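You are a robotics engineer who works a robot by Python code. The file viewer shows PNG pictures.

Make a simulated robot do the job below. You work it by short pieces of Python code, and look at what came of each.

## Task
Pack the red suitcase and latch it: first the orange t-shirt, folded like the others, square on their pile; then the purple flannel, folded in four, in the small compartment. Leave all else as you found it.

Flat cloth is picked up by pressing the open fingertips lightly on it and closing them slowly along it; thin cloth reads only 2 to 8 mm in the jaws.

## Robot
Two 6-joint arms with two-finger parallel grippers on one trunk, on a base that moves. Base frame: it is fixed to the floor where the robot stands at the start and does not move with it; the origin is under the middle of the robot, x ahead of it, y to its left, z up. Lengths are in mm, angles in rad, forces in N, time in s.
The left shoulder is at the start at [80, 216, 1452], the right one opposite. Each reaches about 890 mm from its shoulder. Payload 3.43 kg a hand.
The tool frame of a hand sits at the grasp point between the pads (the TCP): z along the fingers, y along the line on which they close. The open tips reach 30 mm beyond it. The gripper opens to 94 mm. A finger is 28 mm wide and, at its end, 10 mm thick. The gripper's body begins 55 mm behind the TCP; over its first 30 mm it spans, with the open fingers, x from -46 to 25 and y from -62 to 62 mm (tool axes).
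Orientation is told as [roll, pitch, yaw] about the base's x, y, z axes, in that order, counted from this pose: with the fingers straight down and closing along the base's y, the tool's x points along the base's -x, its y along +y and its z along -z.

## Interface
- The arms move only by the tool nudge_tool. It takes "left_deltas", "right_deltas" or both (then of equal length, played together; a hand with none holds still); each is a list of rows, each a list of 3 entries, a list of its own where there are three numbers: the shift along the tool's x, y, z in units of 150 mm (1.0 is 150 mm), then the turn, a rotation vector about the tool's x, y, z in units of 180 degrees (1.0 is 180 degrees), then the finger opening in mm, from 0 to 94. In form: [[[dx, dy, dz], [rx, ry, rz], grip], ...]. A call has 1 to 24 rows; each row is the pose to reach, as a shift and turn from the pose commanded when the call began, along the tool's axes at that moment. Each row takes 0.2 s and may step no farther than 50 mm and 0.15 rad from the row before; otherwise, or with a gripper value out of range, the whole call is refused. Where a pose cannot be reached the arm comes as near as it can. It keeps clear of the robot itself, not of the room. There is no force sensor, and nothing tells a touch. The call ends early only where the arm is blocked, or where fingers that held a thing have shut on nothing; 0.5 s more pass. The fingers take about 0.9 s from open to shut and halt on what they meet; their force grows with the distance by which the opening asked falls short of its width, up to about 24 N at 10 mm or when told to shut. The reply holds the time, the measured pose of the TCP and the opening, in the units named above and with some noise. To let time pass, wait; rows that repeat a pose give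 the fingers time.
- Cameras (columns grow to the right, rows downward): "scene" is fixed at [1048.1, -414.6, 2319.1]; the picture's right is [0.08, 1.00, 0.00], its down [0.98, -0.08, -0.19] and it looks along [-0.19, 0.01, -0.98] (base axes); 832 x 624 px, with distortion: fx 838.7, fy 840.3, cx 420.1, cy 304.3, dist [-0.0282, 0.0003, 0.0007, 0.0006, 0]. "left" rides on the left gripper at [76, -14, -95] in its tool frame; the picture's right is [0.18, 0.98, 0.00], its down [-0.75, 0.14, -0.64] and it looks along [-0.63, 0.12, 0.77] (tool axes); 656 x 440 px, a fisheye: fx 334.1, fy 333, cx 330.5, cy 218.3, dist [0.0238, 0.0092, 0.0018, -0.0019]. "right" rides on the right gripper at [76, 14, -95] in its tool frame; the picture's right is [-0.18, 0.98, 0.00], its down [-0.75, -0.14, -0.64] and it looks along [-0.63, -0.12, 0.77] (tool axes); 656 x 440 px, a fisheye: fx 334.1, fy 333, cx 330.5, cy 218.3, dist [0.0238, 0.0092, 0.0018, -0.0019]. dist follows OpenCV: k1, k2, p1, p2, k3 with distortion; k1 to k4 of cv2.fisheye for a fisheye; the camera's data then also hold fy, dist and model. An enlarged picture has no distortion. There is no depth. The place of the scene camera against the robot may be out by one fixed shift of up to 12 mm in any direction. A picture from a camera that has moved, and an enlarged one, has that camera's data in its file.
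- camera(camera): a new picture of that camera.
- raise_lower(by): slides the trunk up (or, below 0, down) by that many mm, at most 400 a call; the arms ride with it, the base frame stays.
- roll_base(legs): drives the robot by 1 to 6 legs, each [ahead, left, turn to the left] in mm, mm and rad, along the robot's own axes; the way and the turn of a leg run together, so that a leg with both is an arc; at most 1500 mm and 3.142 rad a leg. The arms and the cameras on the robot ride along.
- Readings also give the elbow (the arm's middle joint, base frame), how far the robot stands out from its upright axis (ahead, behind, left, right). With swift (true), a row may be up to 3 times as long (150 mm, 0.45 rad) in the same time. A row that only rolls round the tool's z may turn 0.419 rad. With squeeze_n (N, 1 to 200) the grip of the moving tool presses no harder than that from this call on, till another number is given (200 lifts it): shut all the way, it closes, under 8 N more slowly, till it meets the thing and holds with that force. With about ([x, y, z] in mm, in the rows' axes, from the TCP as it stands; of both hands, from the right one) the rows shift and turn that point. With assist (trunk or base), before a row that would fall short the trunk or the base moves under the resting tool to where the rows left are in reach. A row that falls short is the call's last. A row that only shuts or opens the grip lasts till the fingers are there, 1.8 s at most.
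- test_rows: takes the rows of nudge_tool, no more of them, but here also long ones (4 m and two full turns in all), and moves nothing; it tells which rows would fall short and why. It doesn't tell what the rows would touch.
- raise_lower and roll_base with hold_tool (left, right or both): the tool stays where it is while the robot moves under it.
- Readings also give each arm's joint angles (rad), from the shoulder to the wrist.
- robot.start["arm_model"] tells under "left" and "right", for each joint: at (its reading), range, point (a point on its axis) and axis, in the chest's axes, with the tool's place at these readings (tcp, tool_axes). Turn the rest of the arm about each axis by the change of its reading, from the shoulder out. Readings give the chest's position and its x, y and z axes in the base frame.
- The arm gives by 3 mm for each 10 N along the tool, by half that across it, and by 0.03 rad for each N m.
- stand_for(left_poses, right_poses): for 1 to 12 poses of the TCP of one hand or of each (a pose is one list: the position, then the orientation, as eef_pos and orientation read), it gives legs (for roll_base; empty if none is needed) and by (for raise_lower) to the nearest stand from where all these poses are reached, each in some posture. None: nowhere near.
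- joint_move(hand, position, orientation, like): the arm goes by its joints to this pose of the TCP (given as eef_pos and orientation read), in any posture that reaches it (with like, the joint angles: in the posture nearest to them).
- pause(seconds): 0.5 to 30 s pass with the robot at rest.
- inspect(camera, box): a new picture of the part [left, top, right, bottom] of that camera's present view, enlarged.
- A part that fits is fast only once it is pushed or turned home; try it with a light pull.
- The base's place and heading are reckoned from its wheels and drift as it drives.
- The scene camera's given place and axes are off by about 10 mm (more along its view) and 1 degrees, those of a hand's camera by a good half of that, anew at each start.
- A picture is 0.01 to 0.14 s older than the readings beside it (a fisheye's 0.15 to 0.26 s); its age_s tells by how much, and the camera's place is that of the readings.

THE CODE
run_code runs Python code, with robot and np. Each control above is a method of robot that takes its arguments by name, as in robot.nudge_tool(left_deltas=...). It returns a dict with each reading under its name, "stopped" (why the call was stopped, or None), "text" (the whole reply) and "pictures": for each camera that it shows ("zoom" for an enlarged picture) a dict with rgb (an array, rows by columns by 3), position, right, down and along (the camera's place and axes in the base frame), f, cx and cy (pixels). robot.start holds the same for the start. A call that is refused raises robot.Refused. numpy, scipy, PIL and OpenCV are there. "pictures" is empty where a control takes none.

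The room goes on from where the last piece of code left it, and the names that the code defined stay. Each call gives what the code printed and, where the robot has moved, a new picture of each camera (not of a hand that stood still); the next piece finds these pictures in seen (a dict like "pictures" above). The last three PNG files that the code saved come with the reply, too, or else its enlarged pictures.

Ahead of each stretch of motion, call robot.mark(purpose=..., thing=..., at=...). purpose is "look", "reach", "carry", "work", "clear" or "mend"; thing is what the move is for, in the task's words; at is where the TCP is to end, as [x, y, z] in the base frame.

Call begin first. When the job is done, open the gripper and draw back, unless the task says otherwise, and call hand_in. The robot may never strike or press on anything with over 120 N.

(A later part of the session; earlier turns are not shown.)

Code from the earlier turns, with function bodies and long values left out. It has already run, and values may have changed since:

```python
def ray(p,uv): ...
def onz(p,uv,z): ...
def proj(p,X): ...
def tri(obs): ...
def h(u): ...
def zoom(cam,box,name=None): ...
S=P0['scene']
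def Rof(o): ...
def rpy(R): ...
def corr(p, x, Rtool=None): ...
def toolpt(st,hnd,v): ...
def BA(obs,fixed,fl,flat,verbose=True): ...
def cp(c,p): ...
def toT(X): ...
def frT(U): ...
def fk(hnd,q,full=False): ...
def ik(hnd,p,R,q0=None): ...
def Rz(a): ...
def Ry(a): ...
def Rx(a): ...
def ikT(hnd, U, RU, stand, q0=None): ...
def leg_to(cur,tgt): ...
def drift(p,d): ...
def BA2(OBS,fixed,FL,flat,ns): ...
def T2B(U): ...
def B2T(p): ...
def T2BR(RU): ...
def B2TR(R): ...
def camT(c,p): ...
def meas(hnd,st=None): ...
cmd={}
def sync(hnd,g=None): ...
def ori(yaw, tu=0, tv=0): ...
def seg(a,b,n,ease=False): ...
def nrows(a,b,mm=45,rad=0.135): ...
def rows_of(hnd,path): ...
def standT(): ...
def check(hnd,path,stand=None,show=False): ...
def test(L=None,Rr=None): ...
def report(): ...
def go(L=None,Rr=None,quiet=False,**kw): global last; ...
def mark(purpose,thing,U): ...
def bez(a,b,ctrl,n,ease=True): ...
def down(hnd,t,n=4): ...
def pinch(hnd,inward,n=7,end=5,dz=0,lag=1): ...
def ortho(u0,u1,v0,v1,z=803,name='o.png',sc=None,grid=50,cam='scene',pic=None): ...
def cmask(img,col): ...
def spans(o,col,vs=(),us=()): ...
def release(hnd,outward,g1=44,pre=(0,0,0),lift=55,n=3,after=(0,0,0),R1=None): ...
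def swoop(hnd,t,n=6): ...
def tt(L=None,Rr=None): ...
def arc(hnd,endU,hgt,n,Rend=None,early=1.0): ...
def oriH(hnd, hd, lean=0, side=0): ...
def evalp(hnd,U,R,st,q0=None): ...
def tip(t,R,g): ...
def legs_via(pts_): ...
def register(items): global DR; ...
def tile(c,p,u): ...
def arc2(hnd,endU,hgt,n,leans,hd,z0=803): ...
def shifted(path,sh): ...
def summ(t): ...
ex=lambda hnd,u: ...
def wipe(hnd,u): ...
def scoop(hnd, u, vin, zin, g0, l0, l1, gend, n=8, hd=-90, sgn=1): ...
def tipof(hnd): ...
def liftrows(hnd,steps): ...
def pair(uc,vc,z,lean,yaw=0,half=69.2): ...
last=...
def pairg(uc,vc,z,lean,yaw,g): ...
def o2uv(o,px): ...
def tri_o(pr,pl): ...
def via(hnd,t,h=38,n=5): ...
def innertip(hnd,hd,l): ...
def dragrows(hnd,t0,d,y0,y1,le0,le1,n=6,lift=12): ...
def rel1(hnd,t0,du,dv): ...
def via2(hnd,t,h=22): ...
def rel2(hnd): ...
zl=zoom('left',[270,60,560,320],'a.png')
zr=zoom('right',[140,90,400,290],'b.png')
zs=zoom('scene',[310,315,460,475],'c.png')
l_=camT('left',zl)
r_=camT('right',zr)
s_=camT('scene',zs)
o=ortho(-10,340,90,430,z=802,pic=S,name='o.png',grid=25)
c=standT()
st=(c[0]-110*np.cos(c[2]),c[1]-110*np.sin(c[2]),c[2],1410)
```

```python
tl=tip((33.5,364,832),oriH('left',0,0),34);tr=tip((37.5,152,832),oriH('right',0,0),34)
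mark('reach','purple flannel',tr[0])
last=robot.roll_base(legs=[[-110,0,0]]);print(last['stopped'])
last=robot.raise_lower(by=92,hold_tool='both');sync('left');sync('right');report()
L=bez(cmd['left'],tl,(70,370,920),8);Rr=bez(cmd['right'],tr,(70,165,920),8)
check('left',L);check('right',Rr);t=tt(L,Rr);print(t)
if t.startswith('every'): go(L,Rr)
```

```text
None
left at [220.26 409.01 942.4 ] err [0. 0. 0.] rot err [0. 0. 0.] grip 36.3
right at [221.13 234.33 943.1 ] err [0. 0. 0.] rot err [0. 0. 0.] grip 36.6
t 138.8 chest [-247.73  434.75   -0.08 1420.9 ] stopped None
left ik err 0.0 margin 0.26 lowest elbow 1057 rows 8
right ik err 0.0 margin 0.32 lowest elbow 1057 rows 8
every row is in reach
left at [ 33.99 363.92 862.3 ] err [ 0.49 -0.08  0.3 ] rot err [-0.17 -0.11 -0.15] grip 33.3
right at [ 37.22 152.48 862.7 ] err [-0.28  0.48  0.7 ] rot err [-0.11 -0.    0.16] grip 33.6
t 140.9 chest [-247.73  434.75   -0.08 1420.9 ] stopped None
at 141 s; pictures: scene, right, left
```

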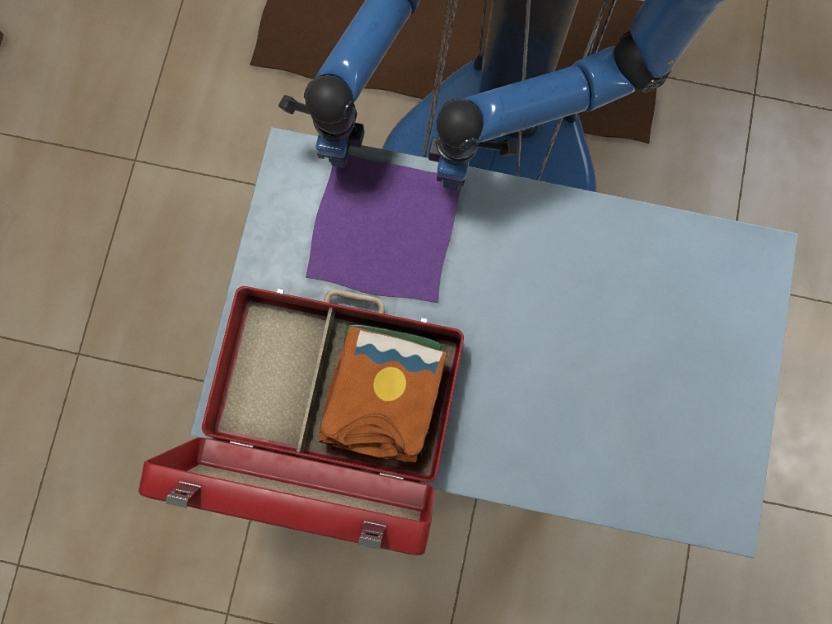

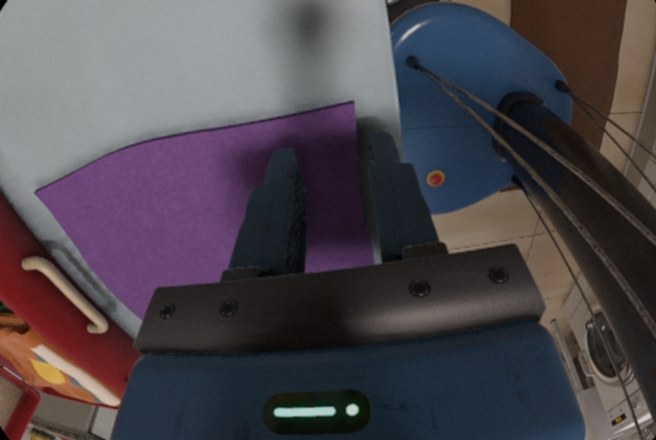

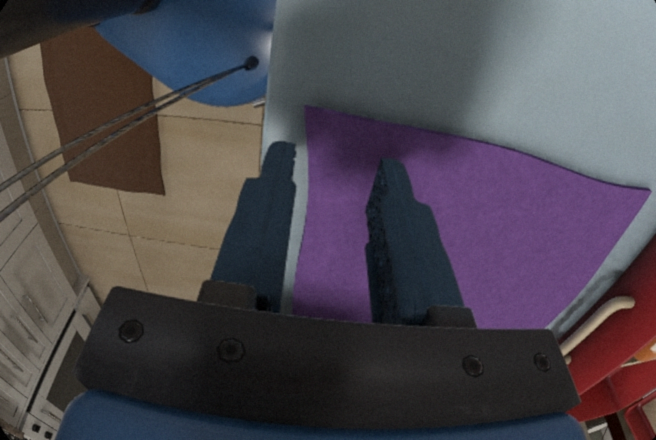

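```python
P10=dict(seen)
cr=camT('right',P10['right']);cl=camT('left',P10['left'])
print(onz(cr,[(354,102),(36,192)],802),onz(cl,[(305,106),(651,190)],802))
it=[('right',P10['right'],(354,102),np.array([22.5,133,802.]),1),('left',P10['left'],(305,106),np.array([17.5,382.5,802.]),1),('right',P10['right'],(36,192),np.array([274,135,802.]),.3),('left',P10['left'],(651,190),np.array([270,384,802.]),.3)]
register(it);sync('left',34);sync('right',34)
tl=tip((32,364,799.5),oriH('left',0,0),34);tr=tip((36.5,151,799.5),oriH('right',0,0),34)
mark('reach','purple flannel',tr[0])
go(down('left',tl),down('right',tr))
za=zoom('right',[250,70,420,240],'a.png');zb=zoom('left',[240,90,430,280],'b.png')
```

```text
[[ 22.92 132.95 802.  ]
 [276.8  138.21 802.  ]] [[ 17.56 381.04 802.  ]
 [268.92 384.66 802.  ]]
res [-0.45  0.57  0.34 -0.82  0.59  0.8  -0.24  0.04] drift [-6.5713, -16.5674, -0.0072]
left at [ 31.7  363.75 832.9 ] err [-0.3  -0.25  3.4 ] rot err [ 0.17 -0.29  0.16] grip 33.3
right at [ 36.86 150.87 832.9 ] err [ 0.36 -0.13  3.4 ] rot err [-0.17 -0.4  -0.1 ] grip 33.6
t 142.0 chest [-248.86  437.69   -0.08 1421.2 ] stopped None
at 142 s; pictures: scene, right, left, a.png, b.png
```

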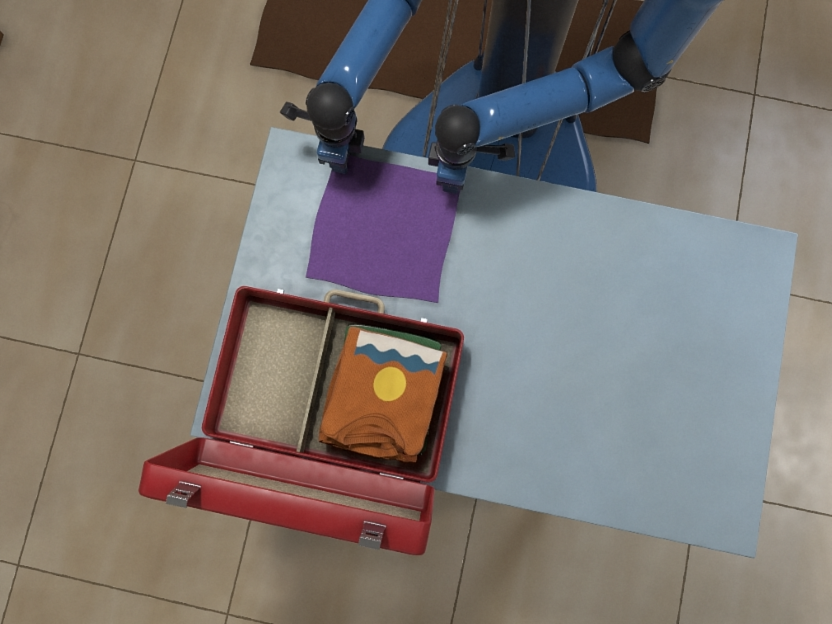

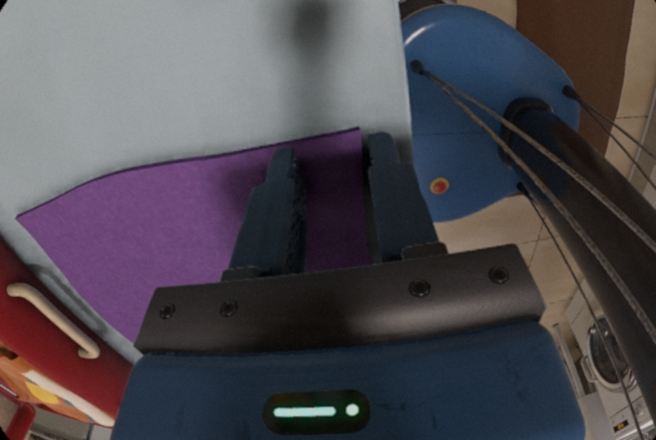

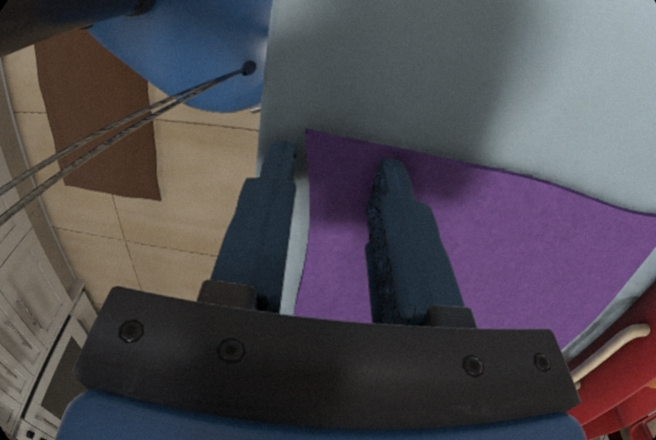

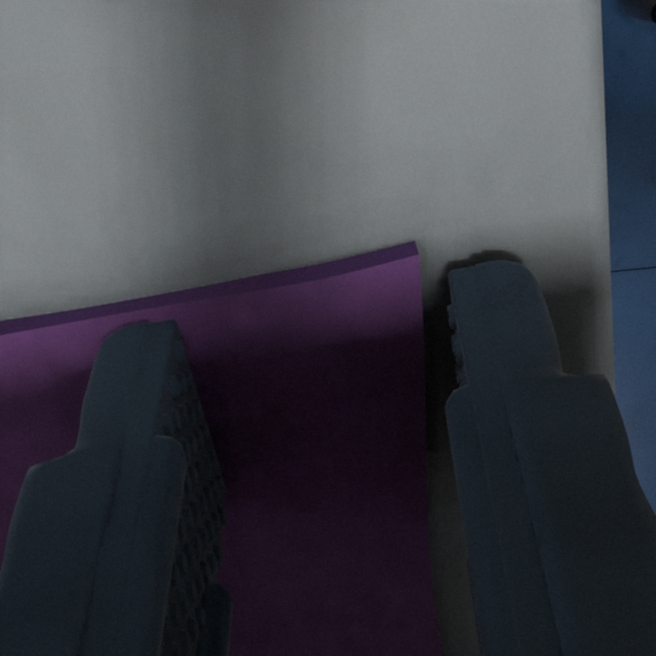

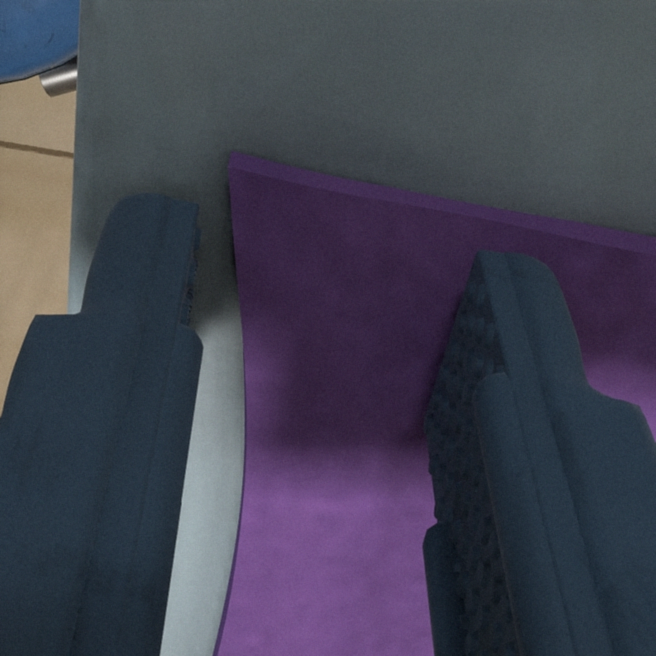

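```python
SL=scoop('left',49,364,800.6,34,3.2,8,6,n=7,hd=0);SR=scoop('right',53.5,151,800.6,34,3.2,8,6,n=7,hd=0)
mark('reach','purple flannel',SR[-1][0]);go(SL,SR)
za=zoom('right',[250,70,420,240],'a.png');zb=zoom('left',[240,90,430,280],'b.png')
o=ortho(-10,340,90,430,z=802,name='o.png',grid=25);spans(o,'purple',vs=(140,150,260,368,378),us=(150,210,260))
```

```text
left at [ 40.72 363.89 832.2 ] err [-1.13 -0.11  2.31] rot err [ 0.   -0.08  0.16] grip 4.5
right at [ 45.56 150.7  832.1 ] err [-0.79 -0.3   2.21] rot err [ 0.    0.09 -0.04] grip 6.3
t 144.3 chest [-248.5   437.17   -0.08 1420.9 ] stopped None
v=140: u -5..271 mid 133 w 276
v=150: u -10..270 mid 130 w 280
v=260: u 34..276 mid 155 w 242
v=368: u 57..266 mid 162 w 209
v=378: u 50..266 mid 158 w 216
u=150: v 128..381 mid 254 w 253
u=210: v 131..379 mid 255 w 247
u=260: v 135..384 mid 260 w 249
at 144 s; pictures: scene, right, left, a.png, b.png, o.png
```

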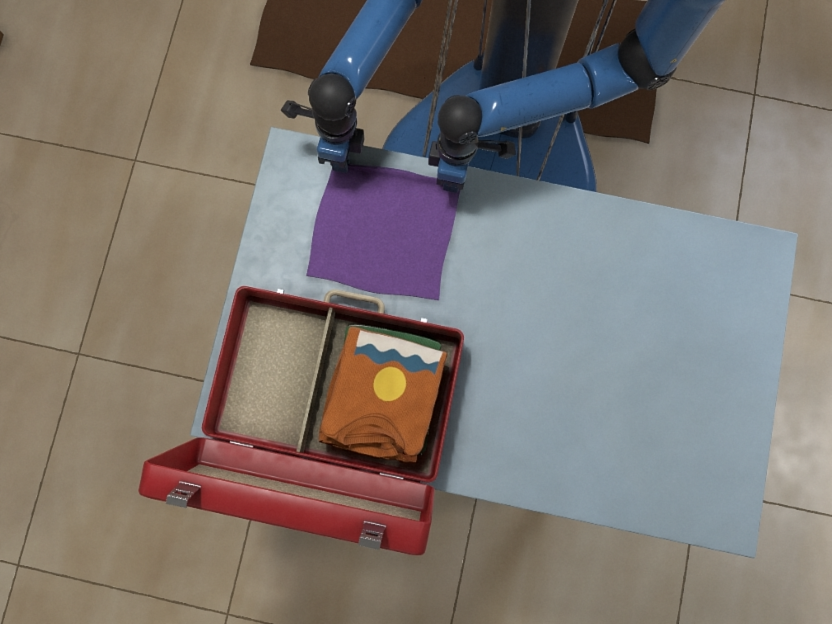

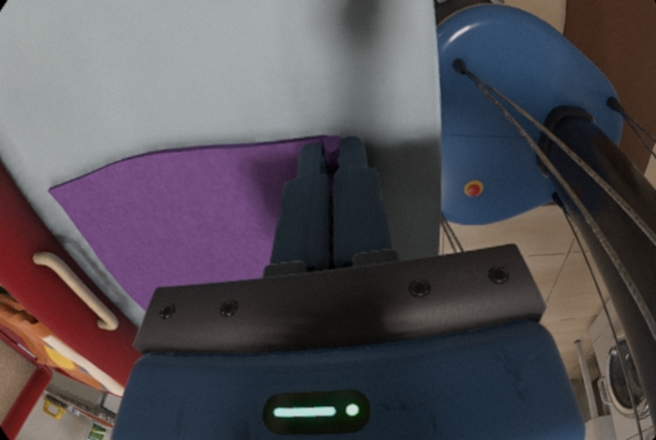

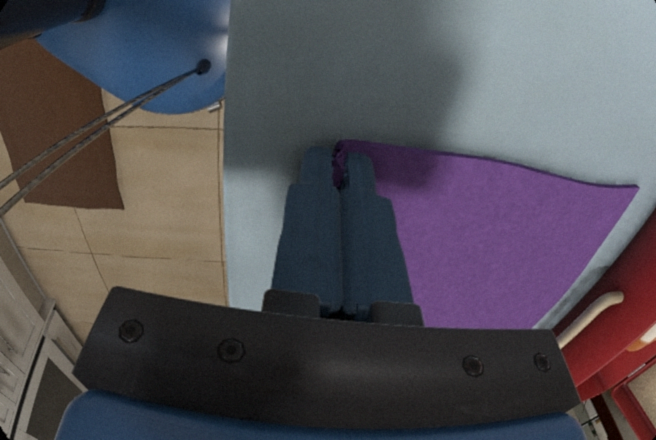

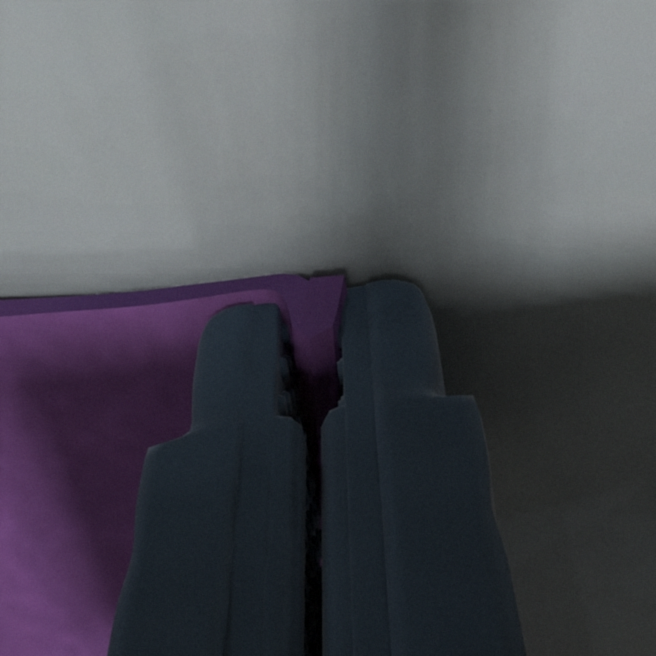

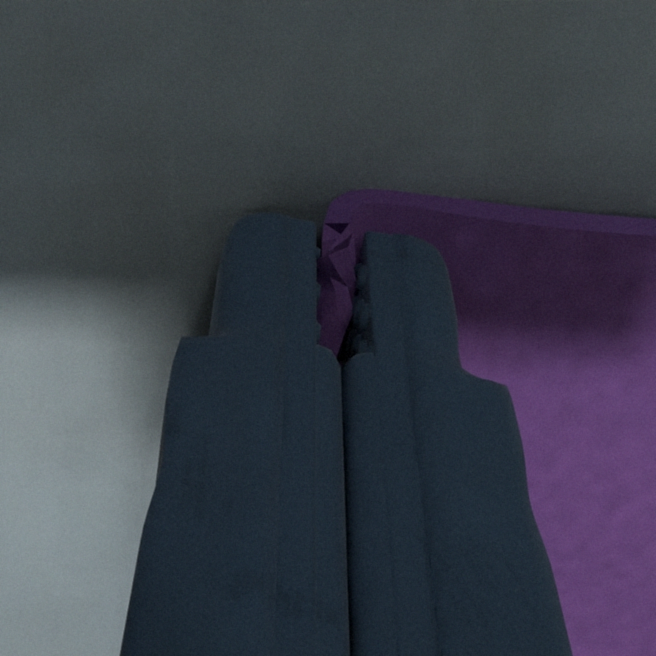

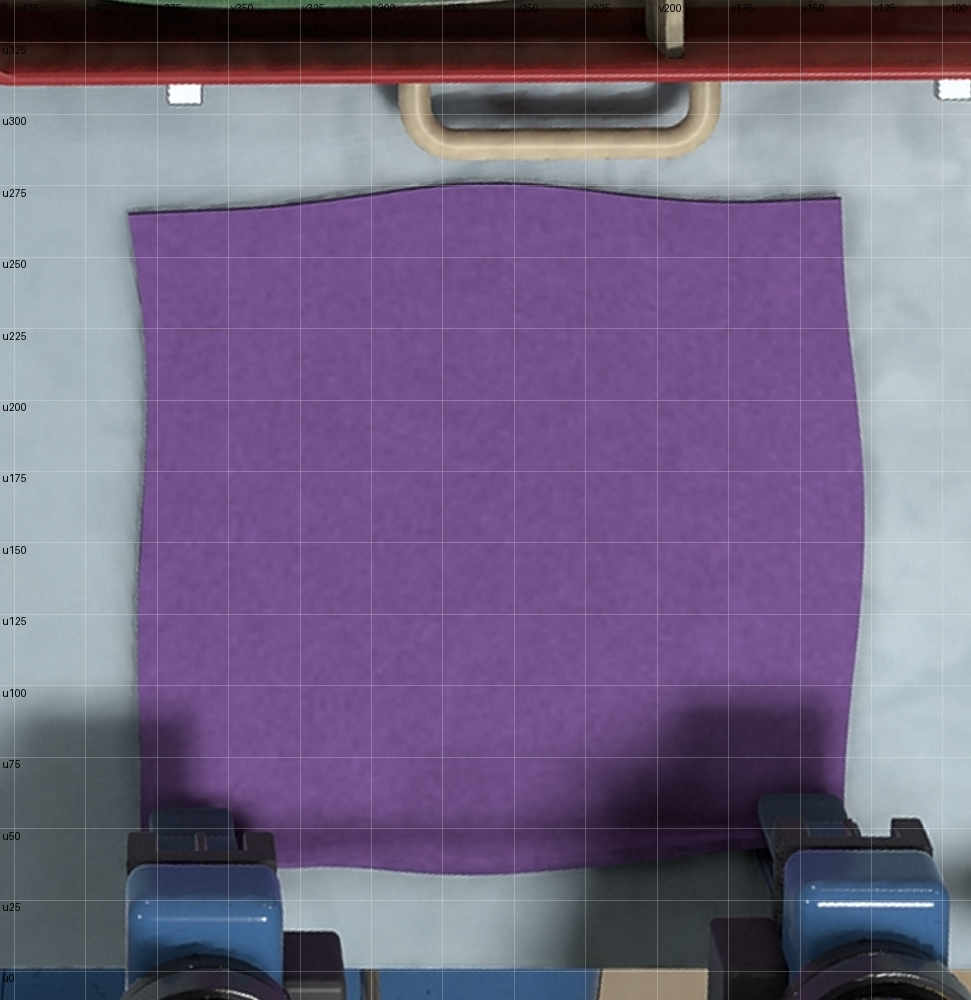

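```python
ln=[8,4,0,-8,-10]
L=arc2('left',(236,366,811),78,12,ln,0);Rr=arc2('right',(239.5,153,811),78,12,ln,0)
check('left',L);check('right',Rr);t=tt(L,Rr);print(t)
if t.startswith('every'):
    mark('work','purple flannel',Rr[-1][0]);go(L,Rr)
    o=ortho(60,340,90,430,z=805,name='o.png',grid=25)
```

```text
left ik err 0.0 margin 0.15 lowest elbow 1057 rows 12
right ik err 0.0 margin 0.09 lowest elbow 1057 rows 12
every row is in reach
left at [241.09 366.96 841.7 ] err [-0.12  0.96  1.16] rot err [ 0.17 -0.09  0.28] grip 4.2
right at [244.39 152.6  841.4 ] err [-0.31 -0.4   0.86] rot err [ 0.11 -0.32 -0.04] grip 4.2
t 147.3 chest [-247.86  436.74   -0.08 1420.9 ] stopped None
at 147 s; pictures: scene, right, left, o.png
```

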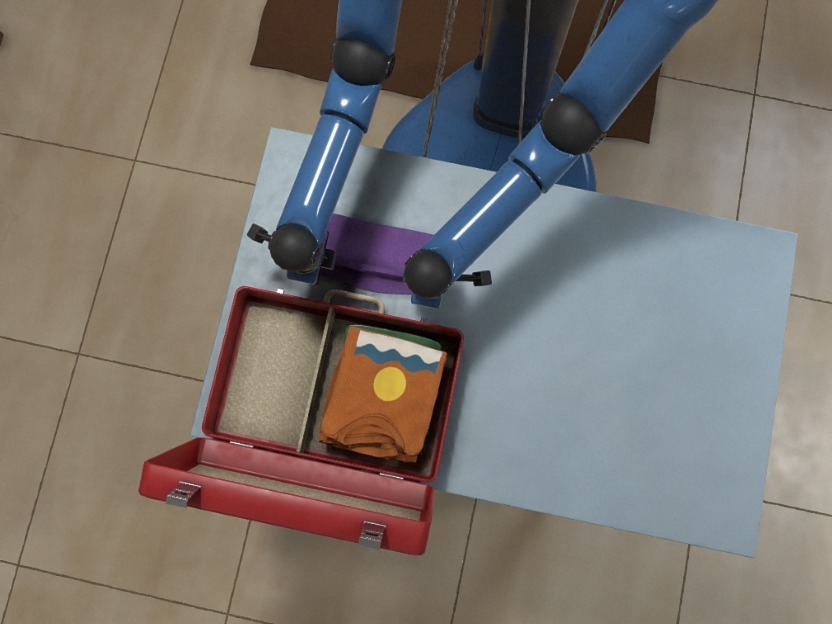

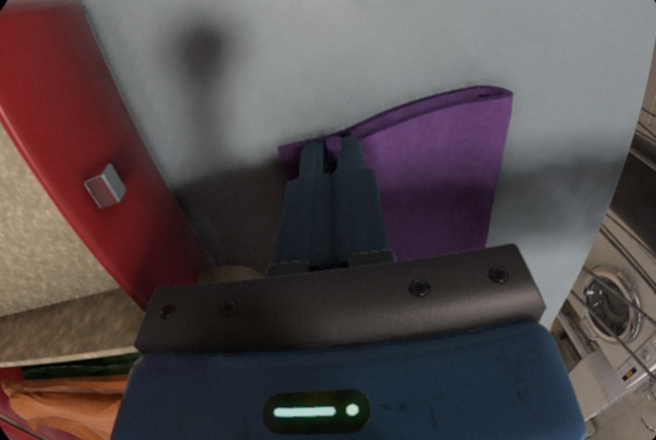

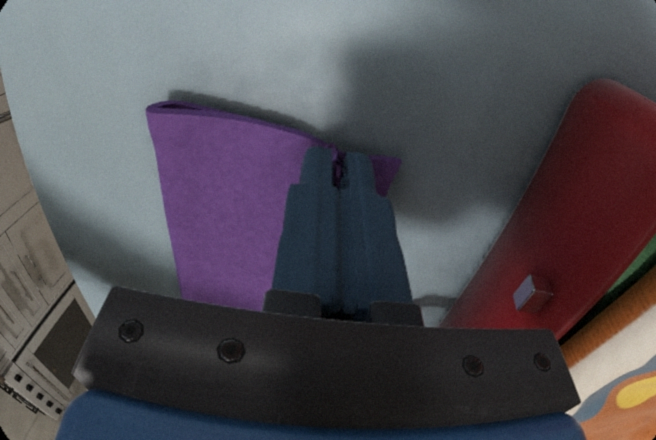

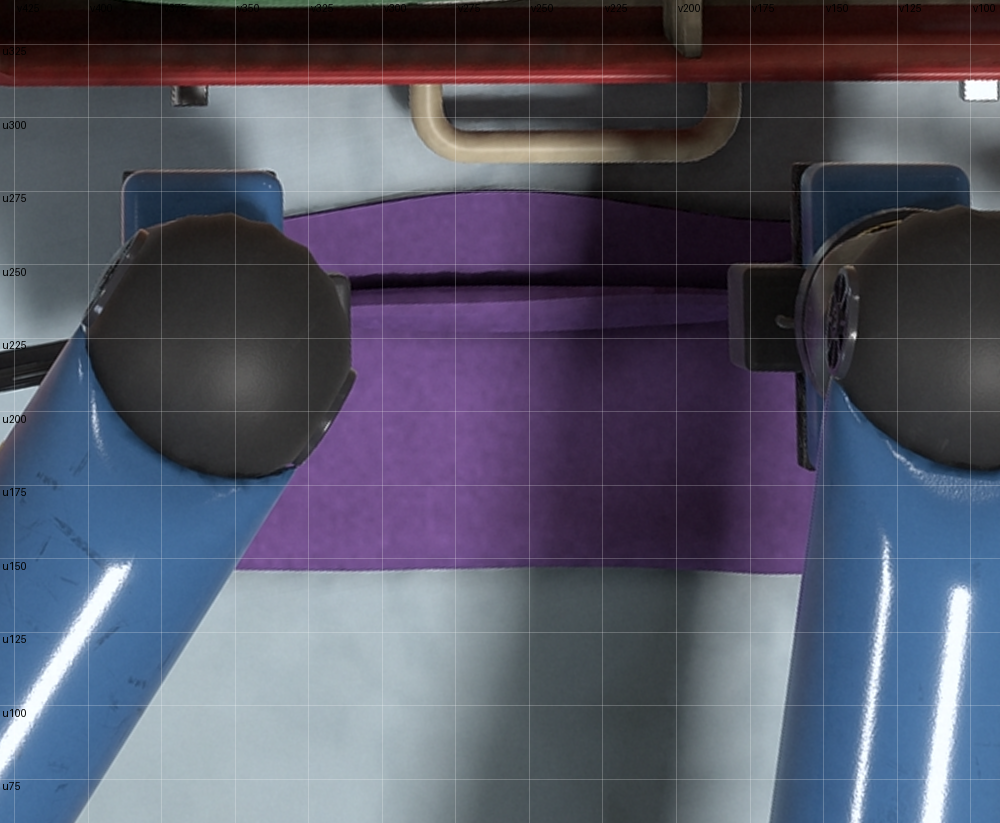

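```python
cr=camT('right',seen['right']);cl=camT('left',seen['left'])
print(onz(cr,(278,147),802),onz(cl,(402,158),802))
def wipe2(hnd,d=(0,0)):
    t0=tipof(hnd);O=lambda l:oriH(hnd,0,l)
    return [tip(t0+[0,0,-1],O(-7),14),tip(t0+[4,0,-1],O(-4),24),tip(t0+[11,0,-1],O(-2),28),tip(t0+[20,0,-1],O(0),28),tip(t0+[29,0,0],O(0),28),tip(t0+[35,0,4],O(0),28),tip(t0+[34,0,20],O(0),28),tip(t0+[24,0,42],O(0),30)]
L=wipe2('left');Rr=wipe2('right')
tl=tip((230,590,900),oriH('left',0,10),30);tr=tip((207,146,838),oriH('left',90,8),36)
L+=bez(L[-1],tl,(240,440,900),12);Rr+=bez(Rr[-1],tr,(225,146,865),12,ease=False)
check('left',L);check('right',Rr);t=tt(L,Rr);print(t)
if t.startswith('every'):
    mark('clear','purple flannel',Rr[7][0]);go(L[:8],Rr[:8],quiet=True)
    mark('reach','purple flannel',Rr[-1][0]);go(L[8:],Rr[8:])
    o=ortho(60,340,90,430,z=805,name='o.png',grid=25)
```

```text
[[262.63 139.3  802.  ]] [[261.99 378.42 802.  ]]
left ik err 0.0 margin 0.26 lowest elbow 1058 rows 20
right ik err 0.0 margin 0.27 lowest elbow 1067 rows 20
every row is in reach
left at [223.81 591.   930.5 ] err [-0.98  1.    0.96] rot err [0.11 0.09 0.05] grip 30.6
right at [206.74 140.98 868.5 ] err [-0.26 -0.84  0.79] rot err [ 0.02 -0.29 -0.11] grip 34.2
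t 152.8 chest [-247.5   436.94   -0.08 1420.9 ] stopped None
at 153 s; pictures: scene, right, left, o.png
```

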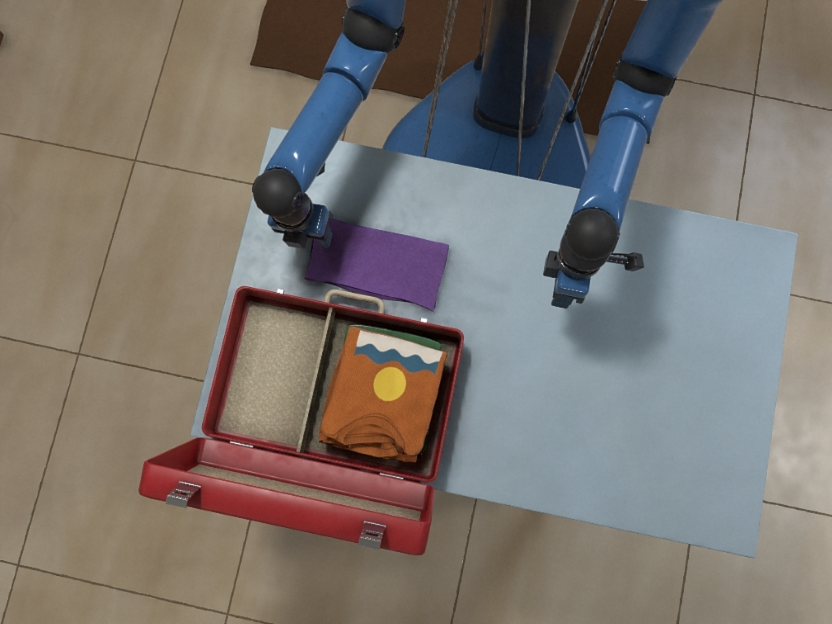

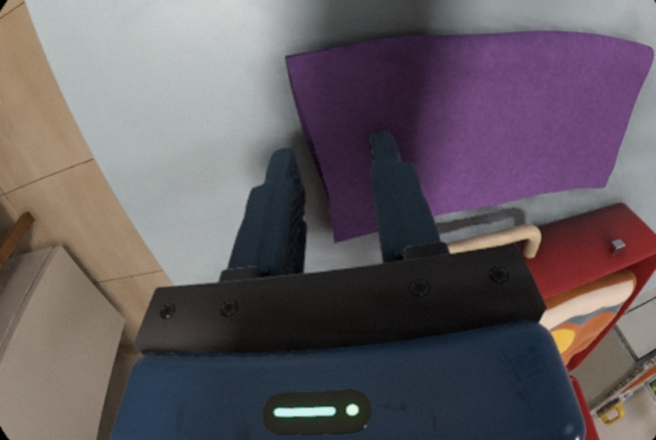

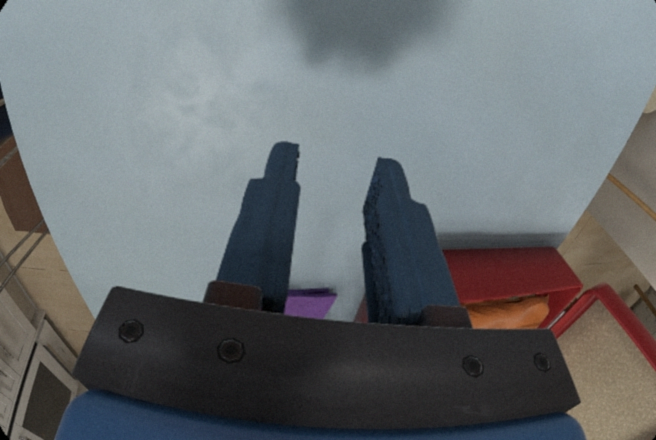

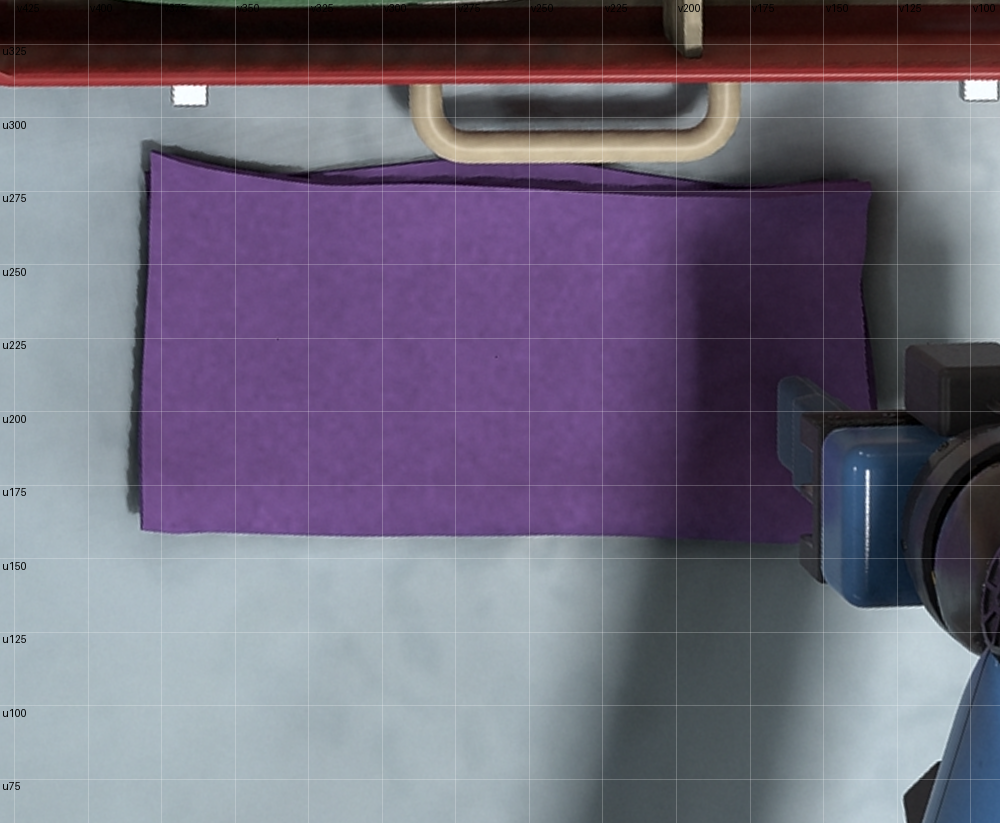

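```python
cr=camT('right',seen['right'])
print(onz(cr,[(286,56),(305,135),(318,185),(335,242)],805))
SR=scoop('left',217,164,803.6,36,8,14,8,n=7,hd=90)
print(summ(tt(None,down('right',SR[0])+SR[1:])))
mark('reach','purple flannel',SR[0][0]);go(None,down('right',SR[0]))
za=zoom('right',[240,60,430,250],'a.png')
```

```text
[[157.68 134.57 805.  ]
 [203.25 133.67 805.  ]
 [238.02 133.51 805.  ]
 [288.54 134.71 805.  ]]
OK
left at [223.54 590.5  930.7 ] err [-1.25  0.5   1.16] rot err [ 0.17 -0.03  0.05] grip 30.6
right at [216.37 141.19 833.7 ] err [-0.63 -0.81  2.9 ] rot err [ 0.02 -0.29  0.06] grip 34.5
t 153.8 chest [-248.35  437.01   -0.08 1421.  ] stopped None
at 154 s; pictures: scene, right, a.png
```

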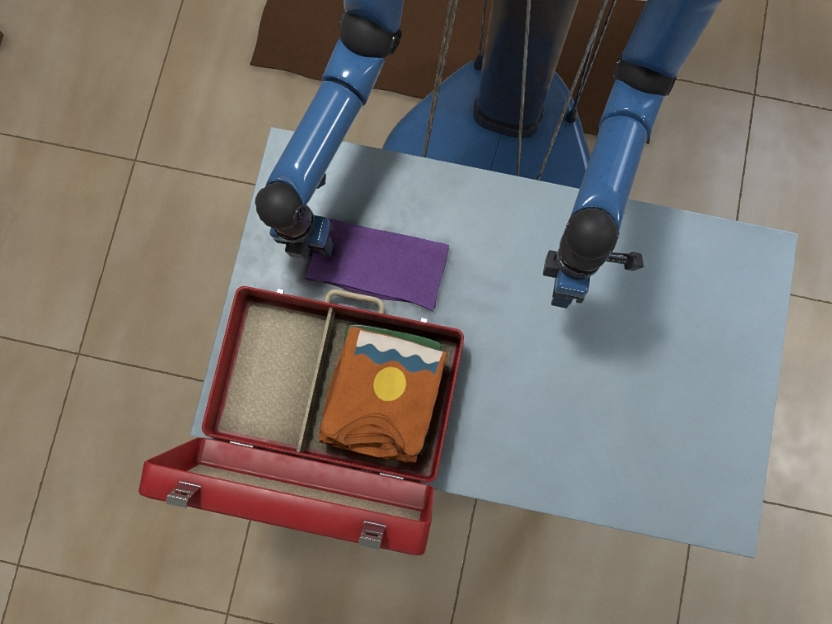

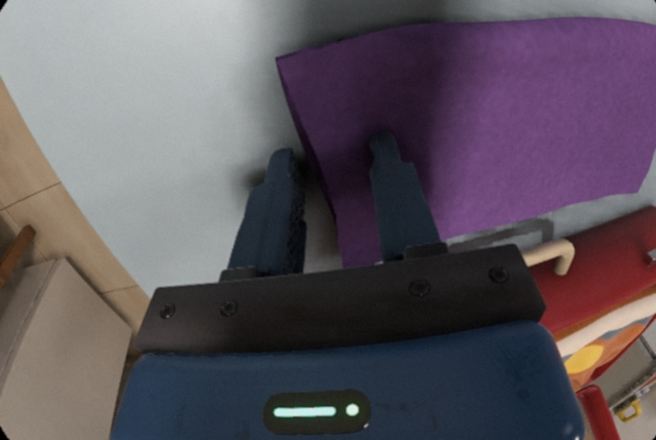

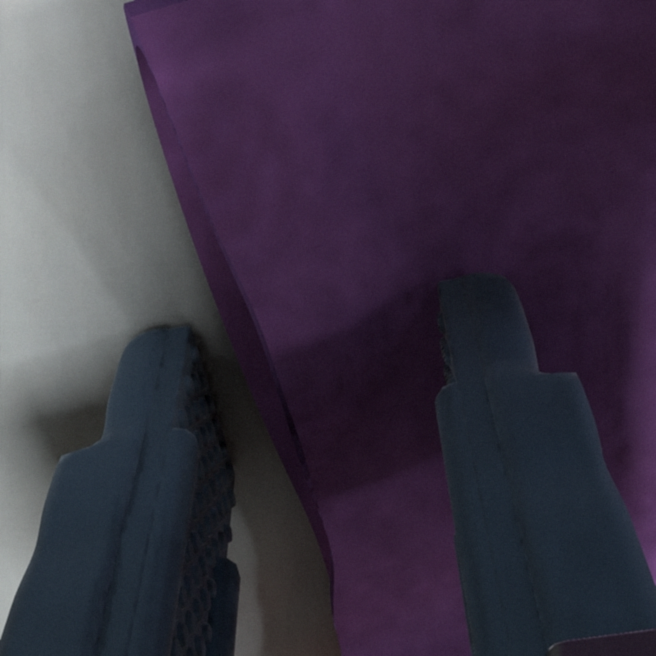

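```python
SR=scoop('left',217,165.5,803.6,36,8,16,8,n=7,hd=90)
mark('reach','purple flannel',SR[-1][0]);go(None,SR[1:])
za=zoom('right',[240,40,430,250],'a.png')
o=ortho(60,340,90,430,z=805,name='o.png',grid=25)
```

```text
left at [223.81 589.95 930.6 ] err [-0.98 -0.05  1.06] rot err [0.17 0.09 0.05] grip 30.6
right at [217.2  151.54 833.8 ] err [ 0.2  -1.85  2.46] rot err [-0.01 -0.11 -0.23] grip 7.2
t 155.6 chest [-247.94  436.3    -0.08 1420.9 ] stopped None
at 156 s; pictures: scene, right, a.png, o.png
```

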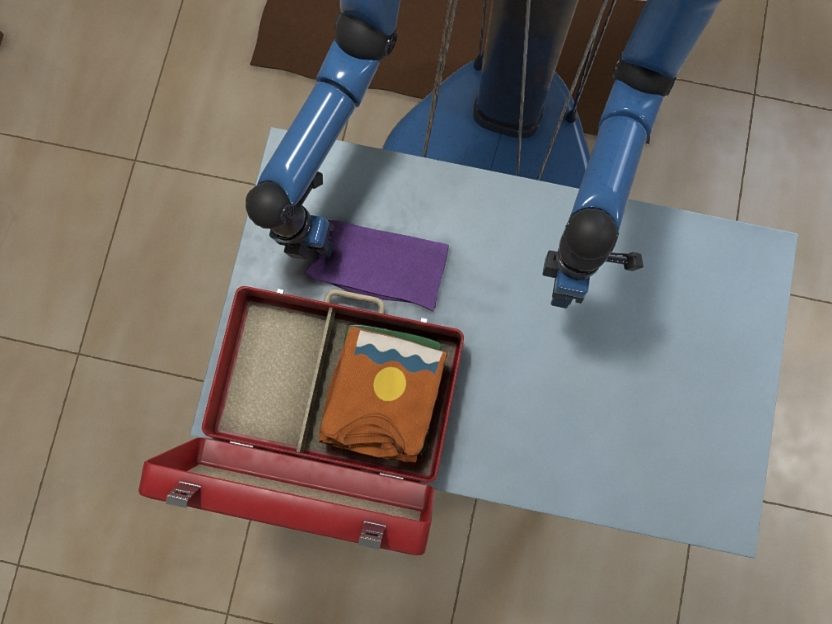

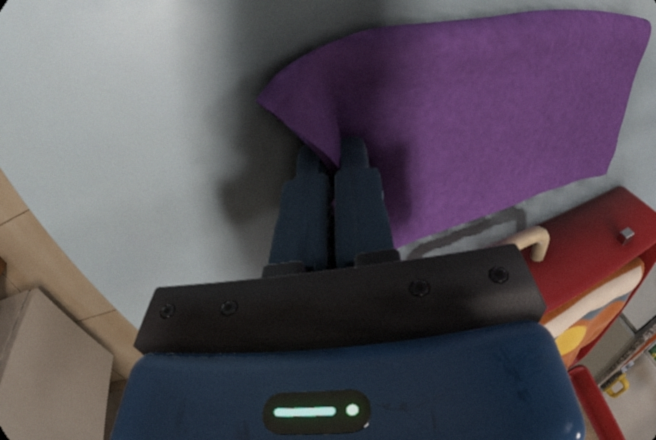

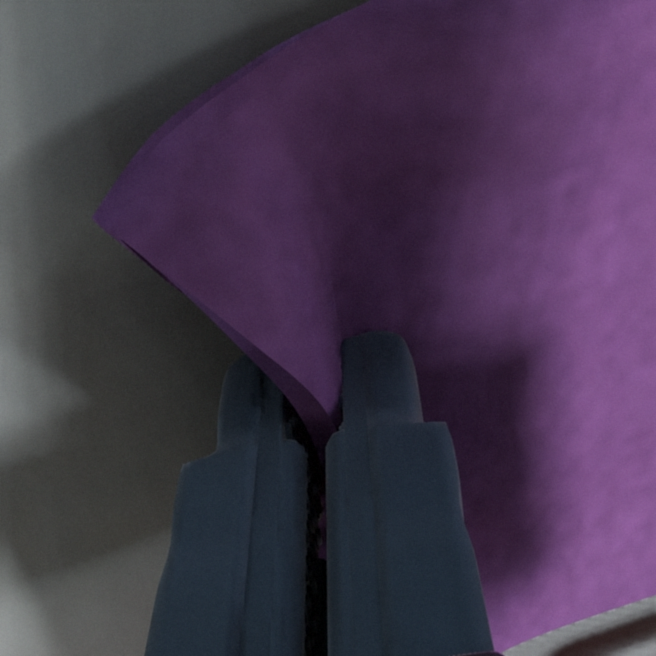

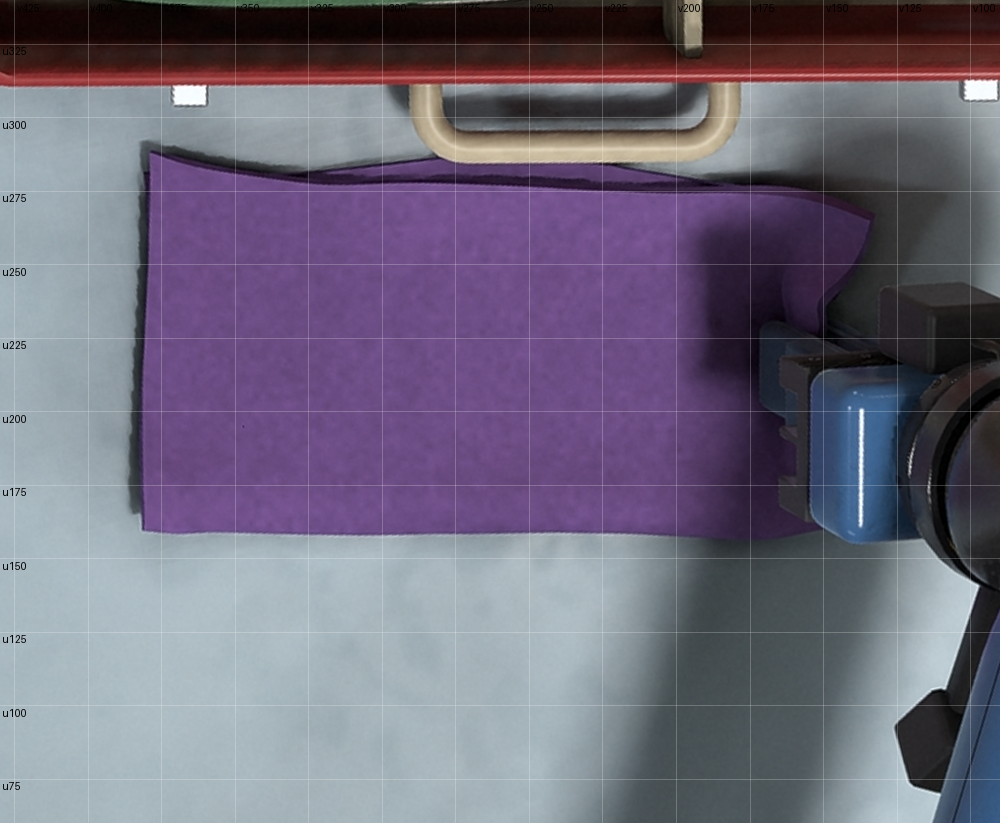

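```python
def arc3(hnd,style,endU,hgt,n,leans,hd,z0=804):
    p,R,g=cmd[hnd];t0=p+R[:,2]*30;t0[2]=max(t0[2],z0);t1=np.array(endU,float);out=[]
    for i in range(1,n+1):
        t=i/n;a=np.pi*t;k=(1-np.cos(a))/2;k=0.7*k+0.3*t
        out.append(tip(t0*(1-k)+t1*k+[0,0,hgt*np.sin(a)],oriH(style,hd,np.interp(t,np.linspace(0,1,len(leans)),leans)),g))
    return out
Rr=arc3('right','left',(220,354,819),82,12,[16,10,0,-14,-22],90)
check('right',Rr);t=tt(None,Rr);print(t)
if t.startswith('every'):
    mark('work','purple flannel',Rr[-1][0]);go(None,Rr)
    za=zoom('right',[200,10,460,250],'a.png')
    o=ortho(100,340,180,430,z=808,name='o.png',grid=25,sc=3)
```

```text
right ik err 0.0 margin 0.13 lowest elbow 1068 rows 12
every row is in reach
left at [224.37 590.53 930.3 ] err [-0.42  0.53  0.76] rot err [0.17 0.09 0.05] grip 30.6
right at [220.59 364.73 847.4 ] err [ 0.59 -0.51  0.58] rot err [ 0.17 -0.12 -0.34] grip 6.9
t 158.4 chest [-247.02  437.08   -0.08 1420.9 ] stopped None
at 158 s; pictures: scene, right, a.png, o.png
```

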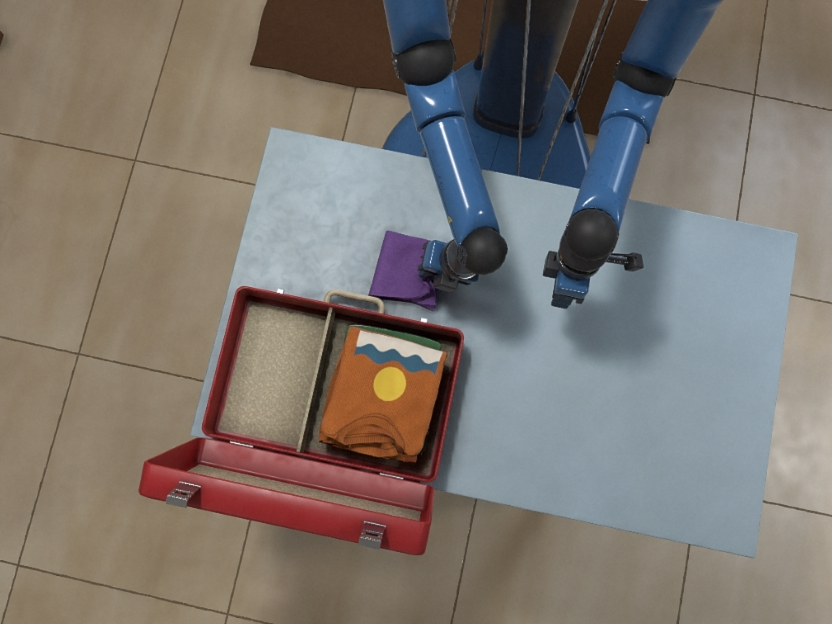

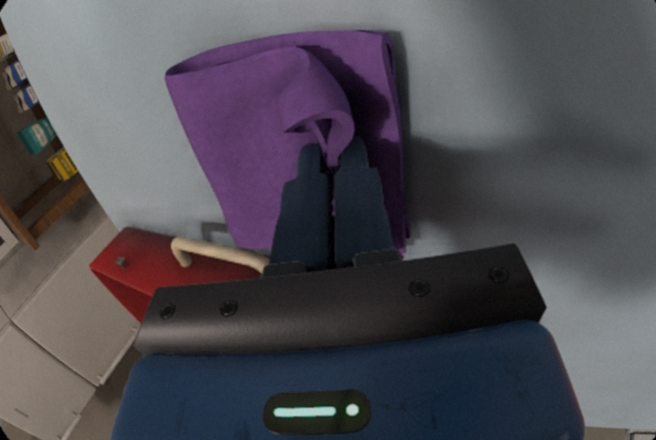

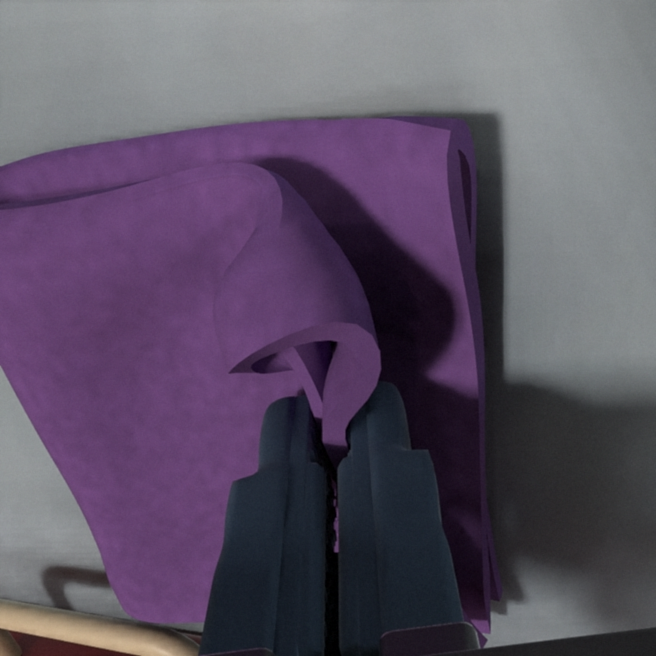

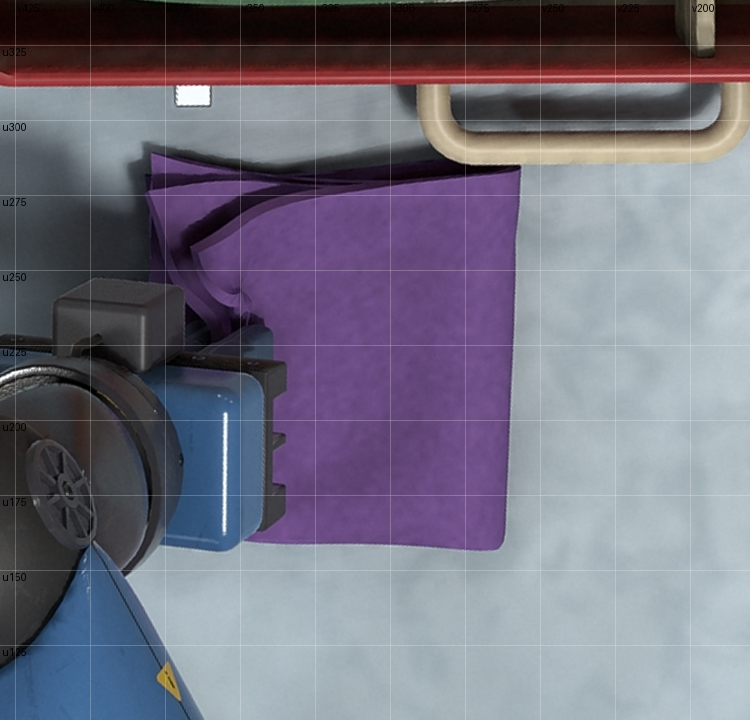

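```python
t0=tipof('right');O=lambda l:oriH('left',90,l)
Rr=[tip(t0+[0,0,0],O(-18),16),tip(t0+[-2,5,1],O(-13),30),tip(t0+[-6,12,1],O(-9),38),tip(t0+[-11,20,1],O(-6),40),tip(t0+[-16,29,2],O(-4),40),tip(t0+[-20,37,3],O(-3),40),tip(t0+[-21,42,10],O(-2),40),tip(t0+[-18,36,32],O(0),40),tip(t0+[-10,5,45],O(3),40)]
check('right',Rr);t=tt(None,Rr);print(t)
if t.startswith('every'):
    mark('clear','purple flannel',Rr[-1][0]);go(None,Rr)
    za=zoom('right',[200,10,480,260],'a.png')
    o=ortho(100,340,180,430,z=808,name='o.png',grid=25,sc=3)
```

```text
right ik err 0.0 margin 0.25 lowest elbow 1070 rows 9
every row is in reach
left at [224.19 590.07 930.4 ] err [-0.6   0.07  0.86] rot err [0.17 0.09 0.05] grip 30.6
right at [209.7  356.03 894.5 ] err [-0.3  -1.4   0.54] rot err [ 0.38 -0.23 -0.34] grip 41.1
t 160.7 chest [-247.14  436.42   -0.08 1420.9 ] stopped None
at 161 s; pictures: scene, right, a.png, o.png
```

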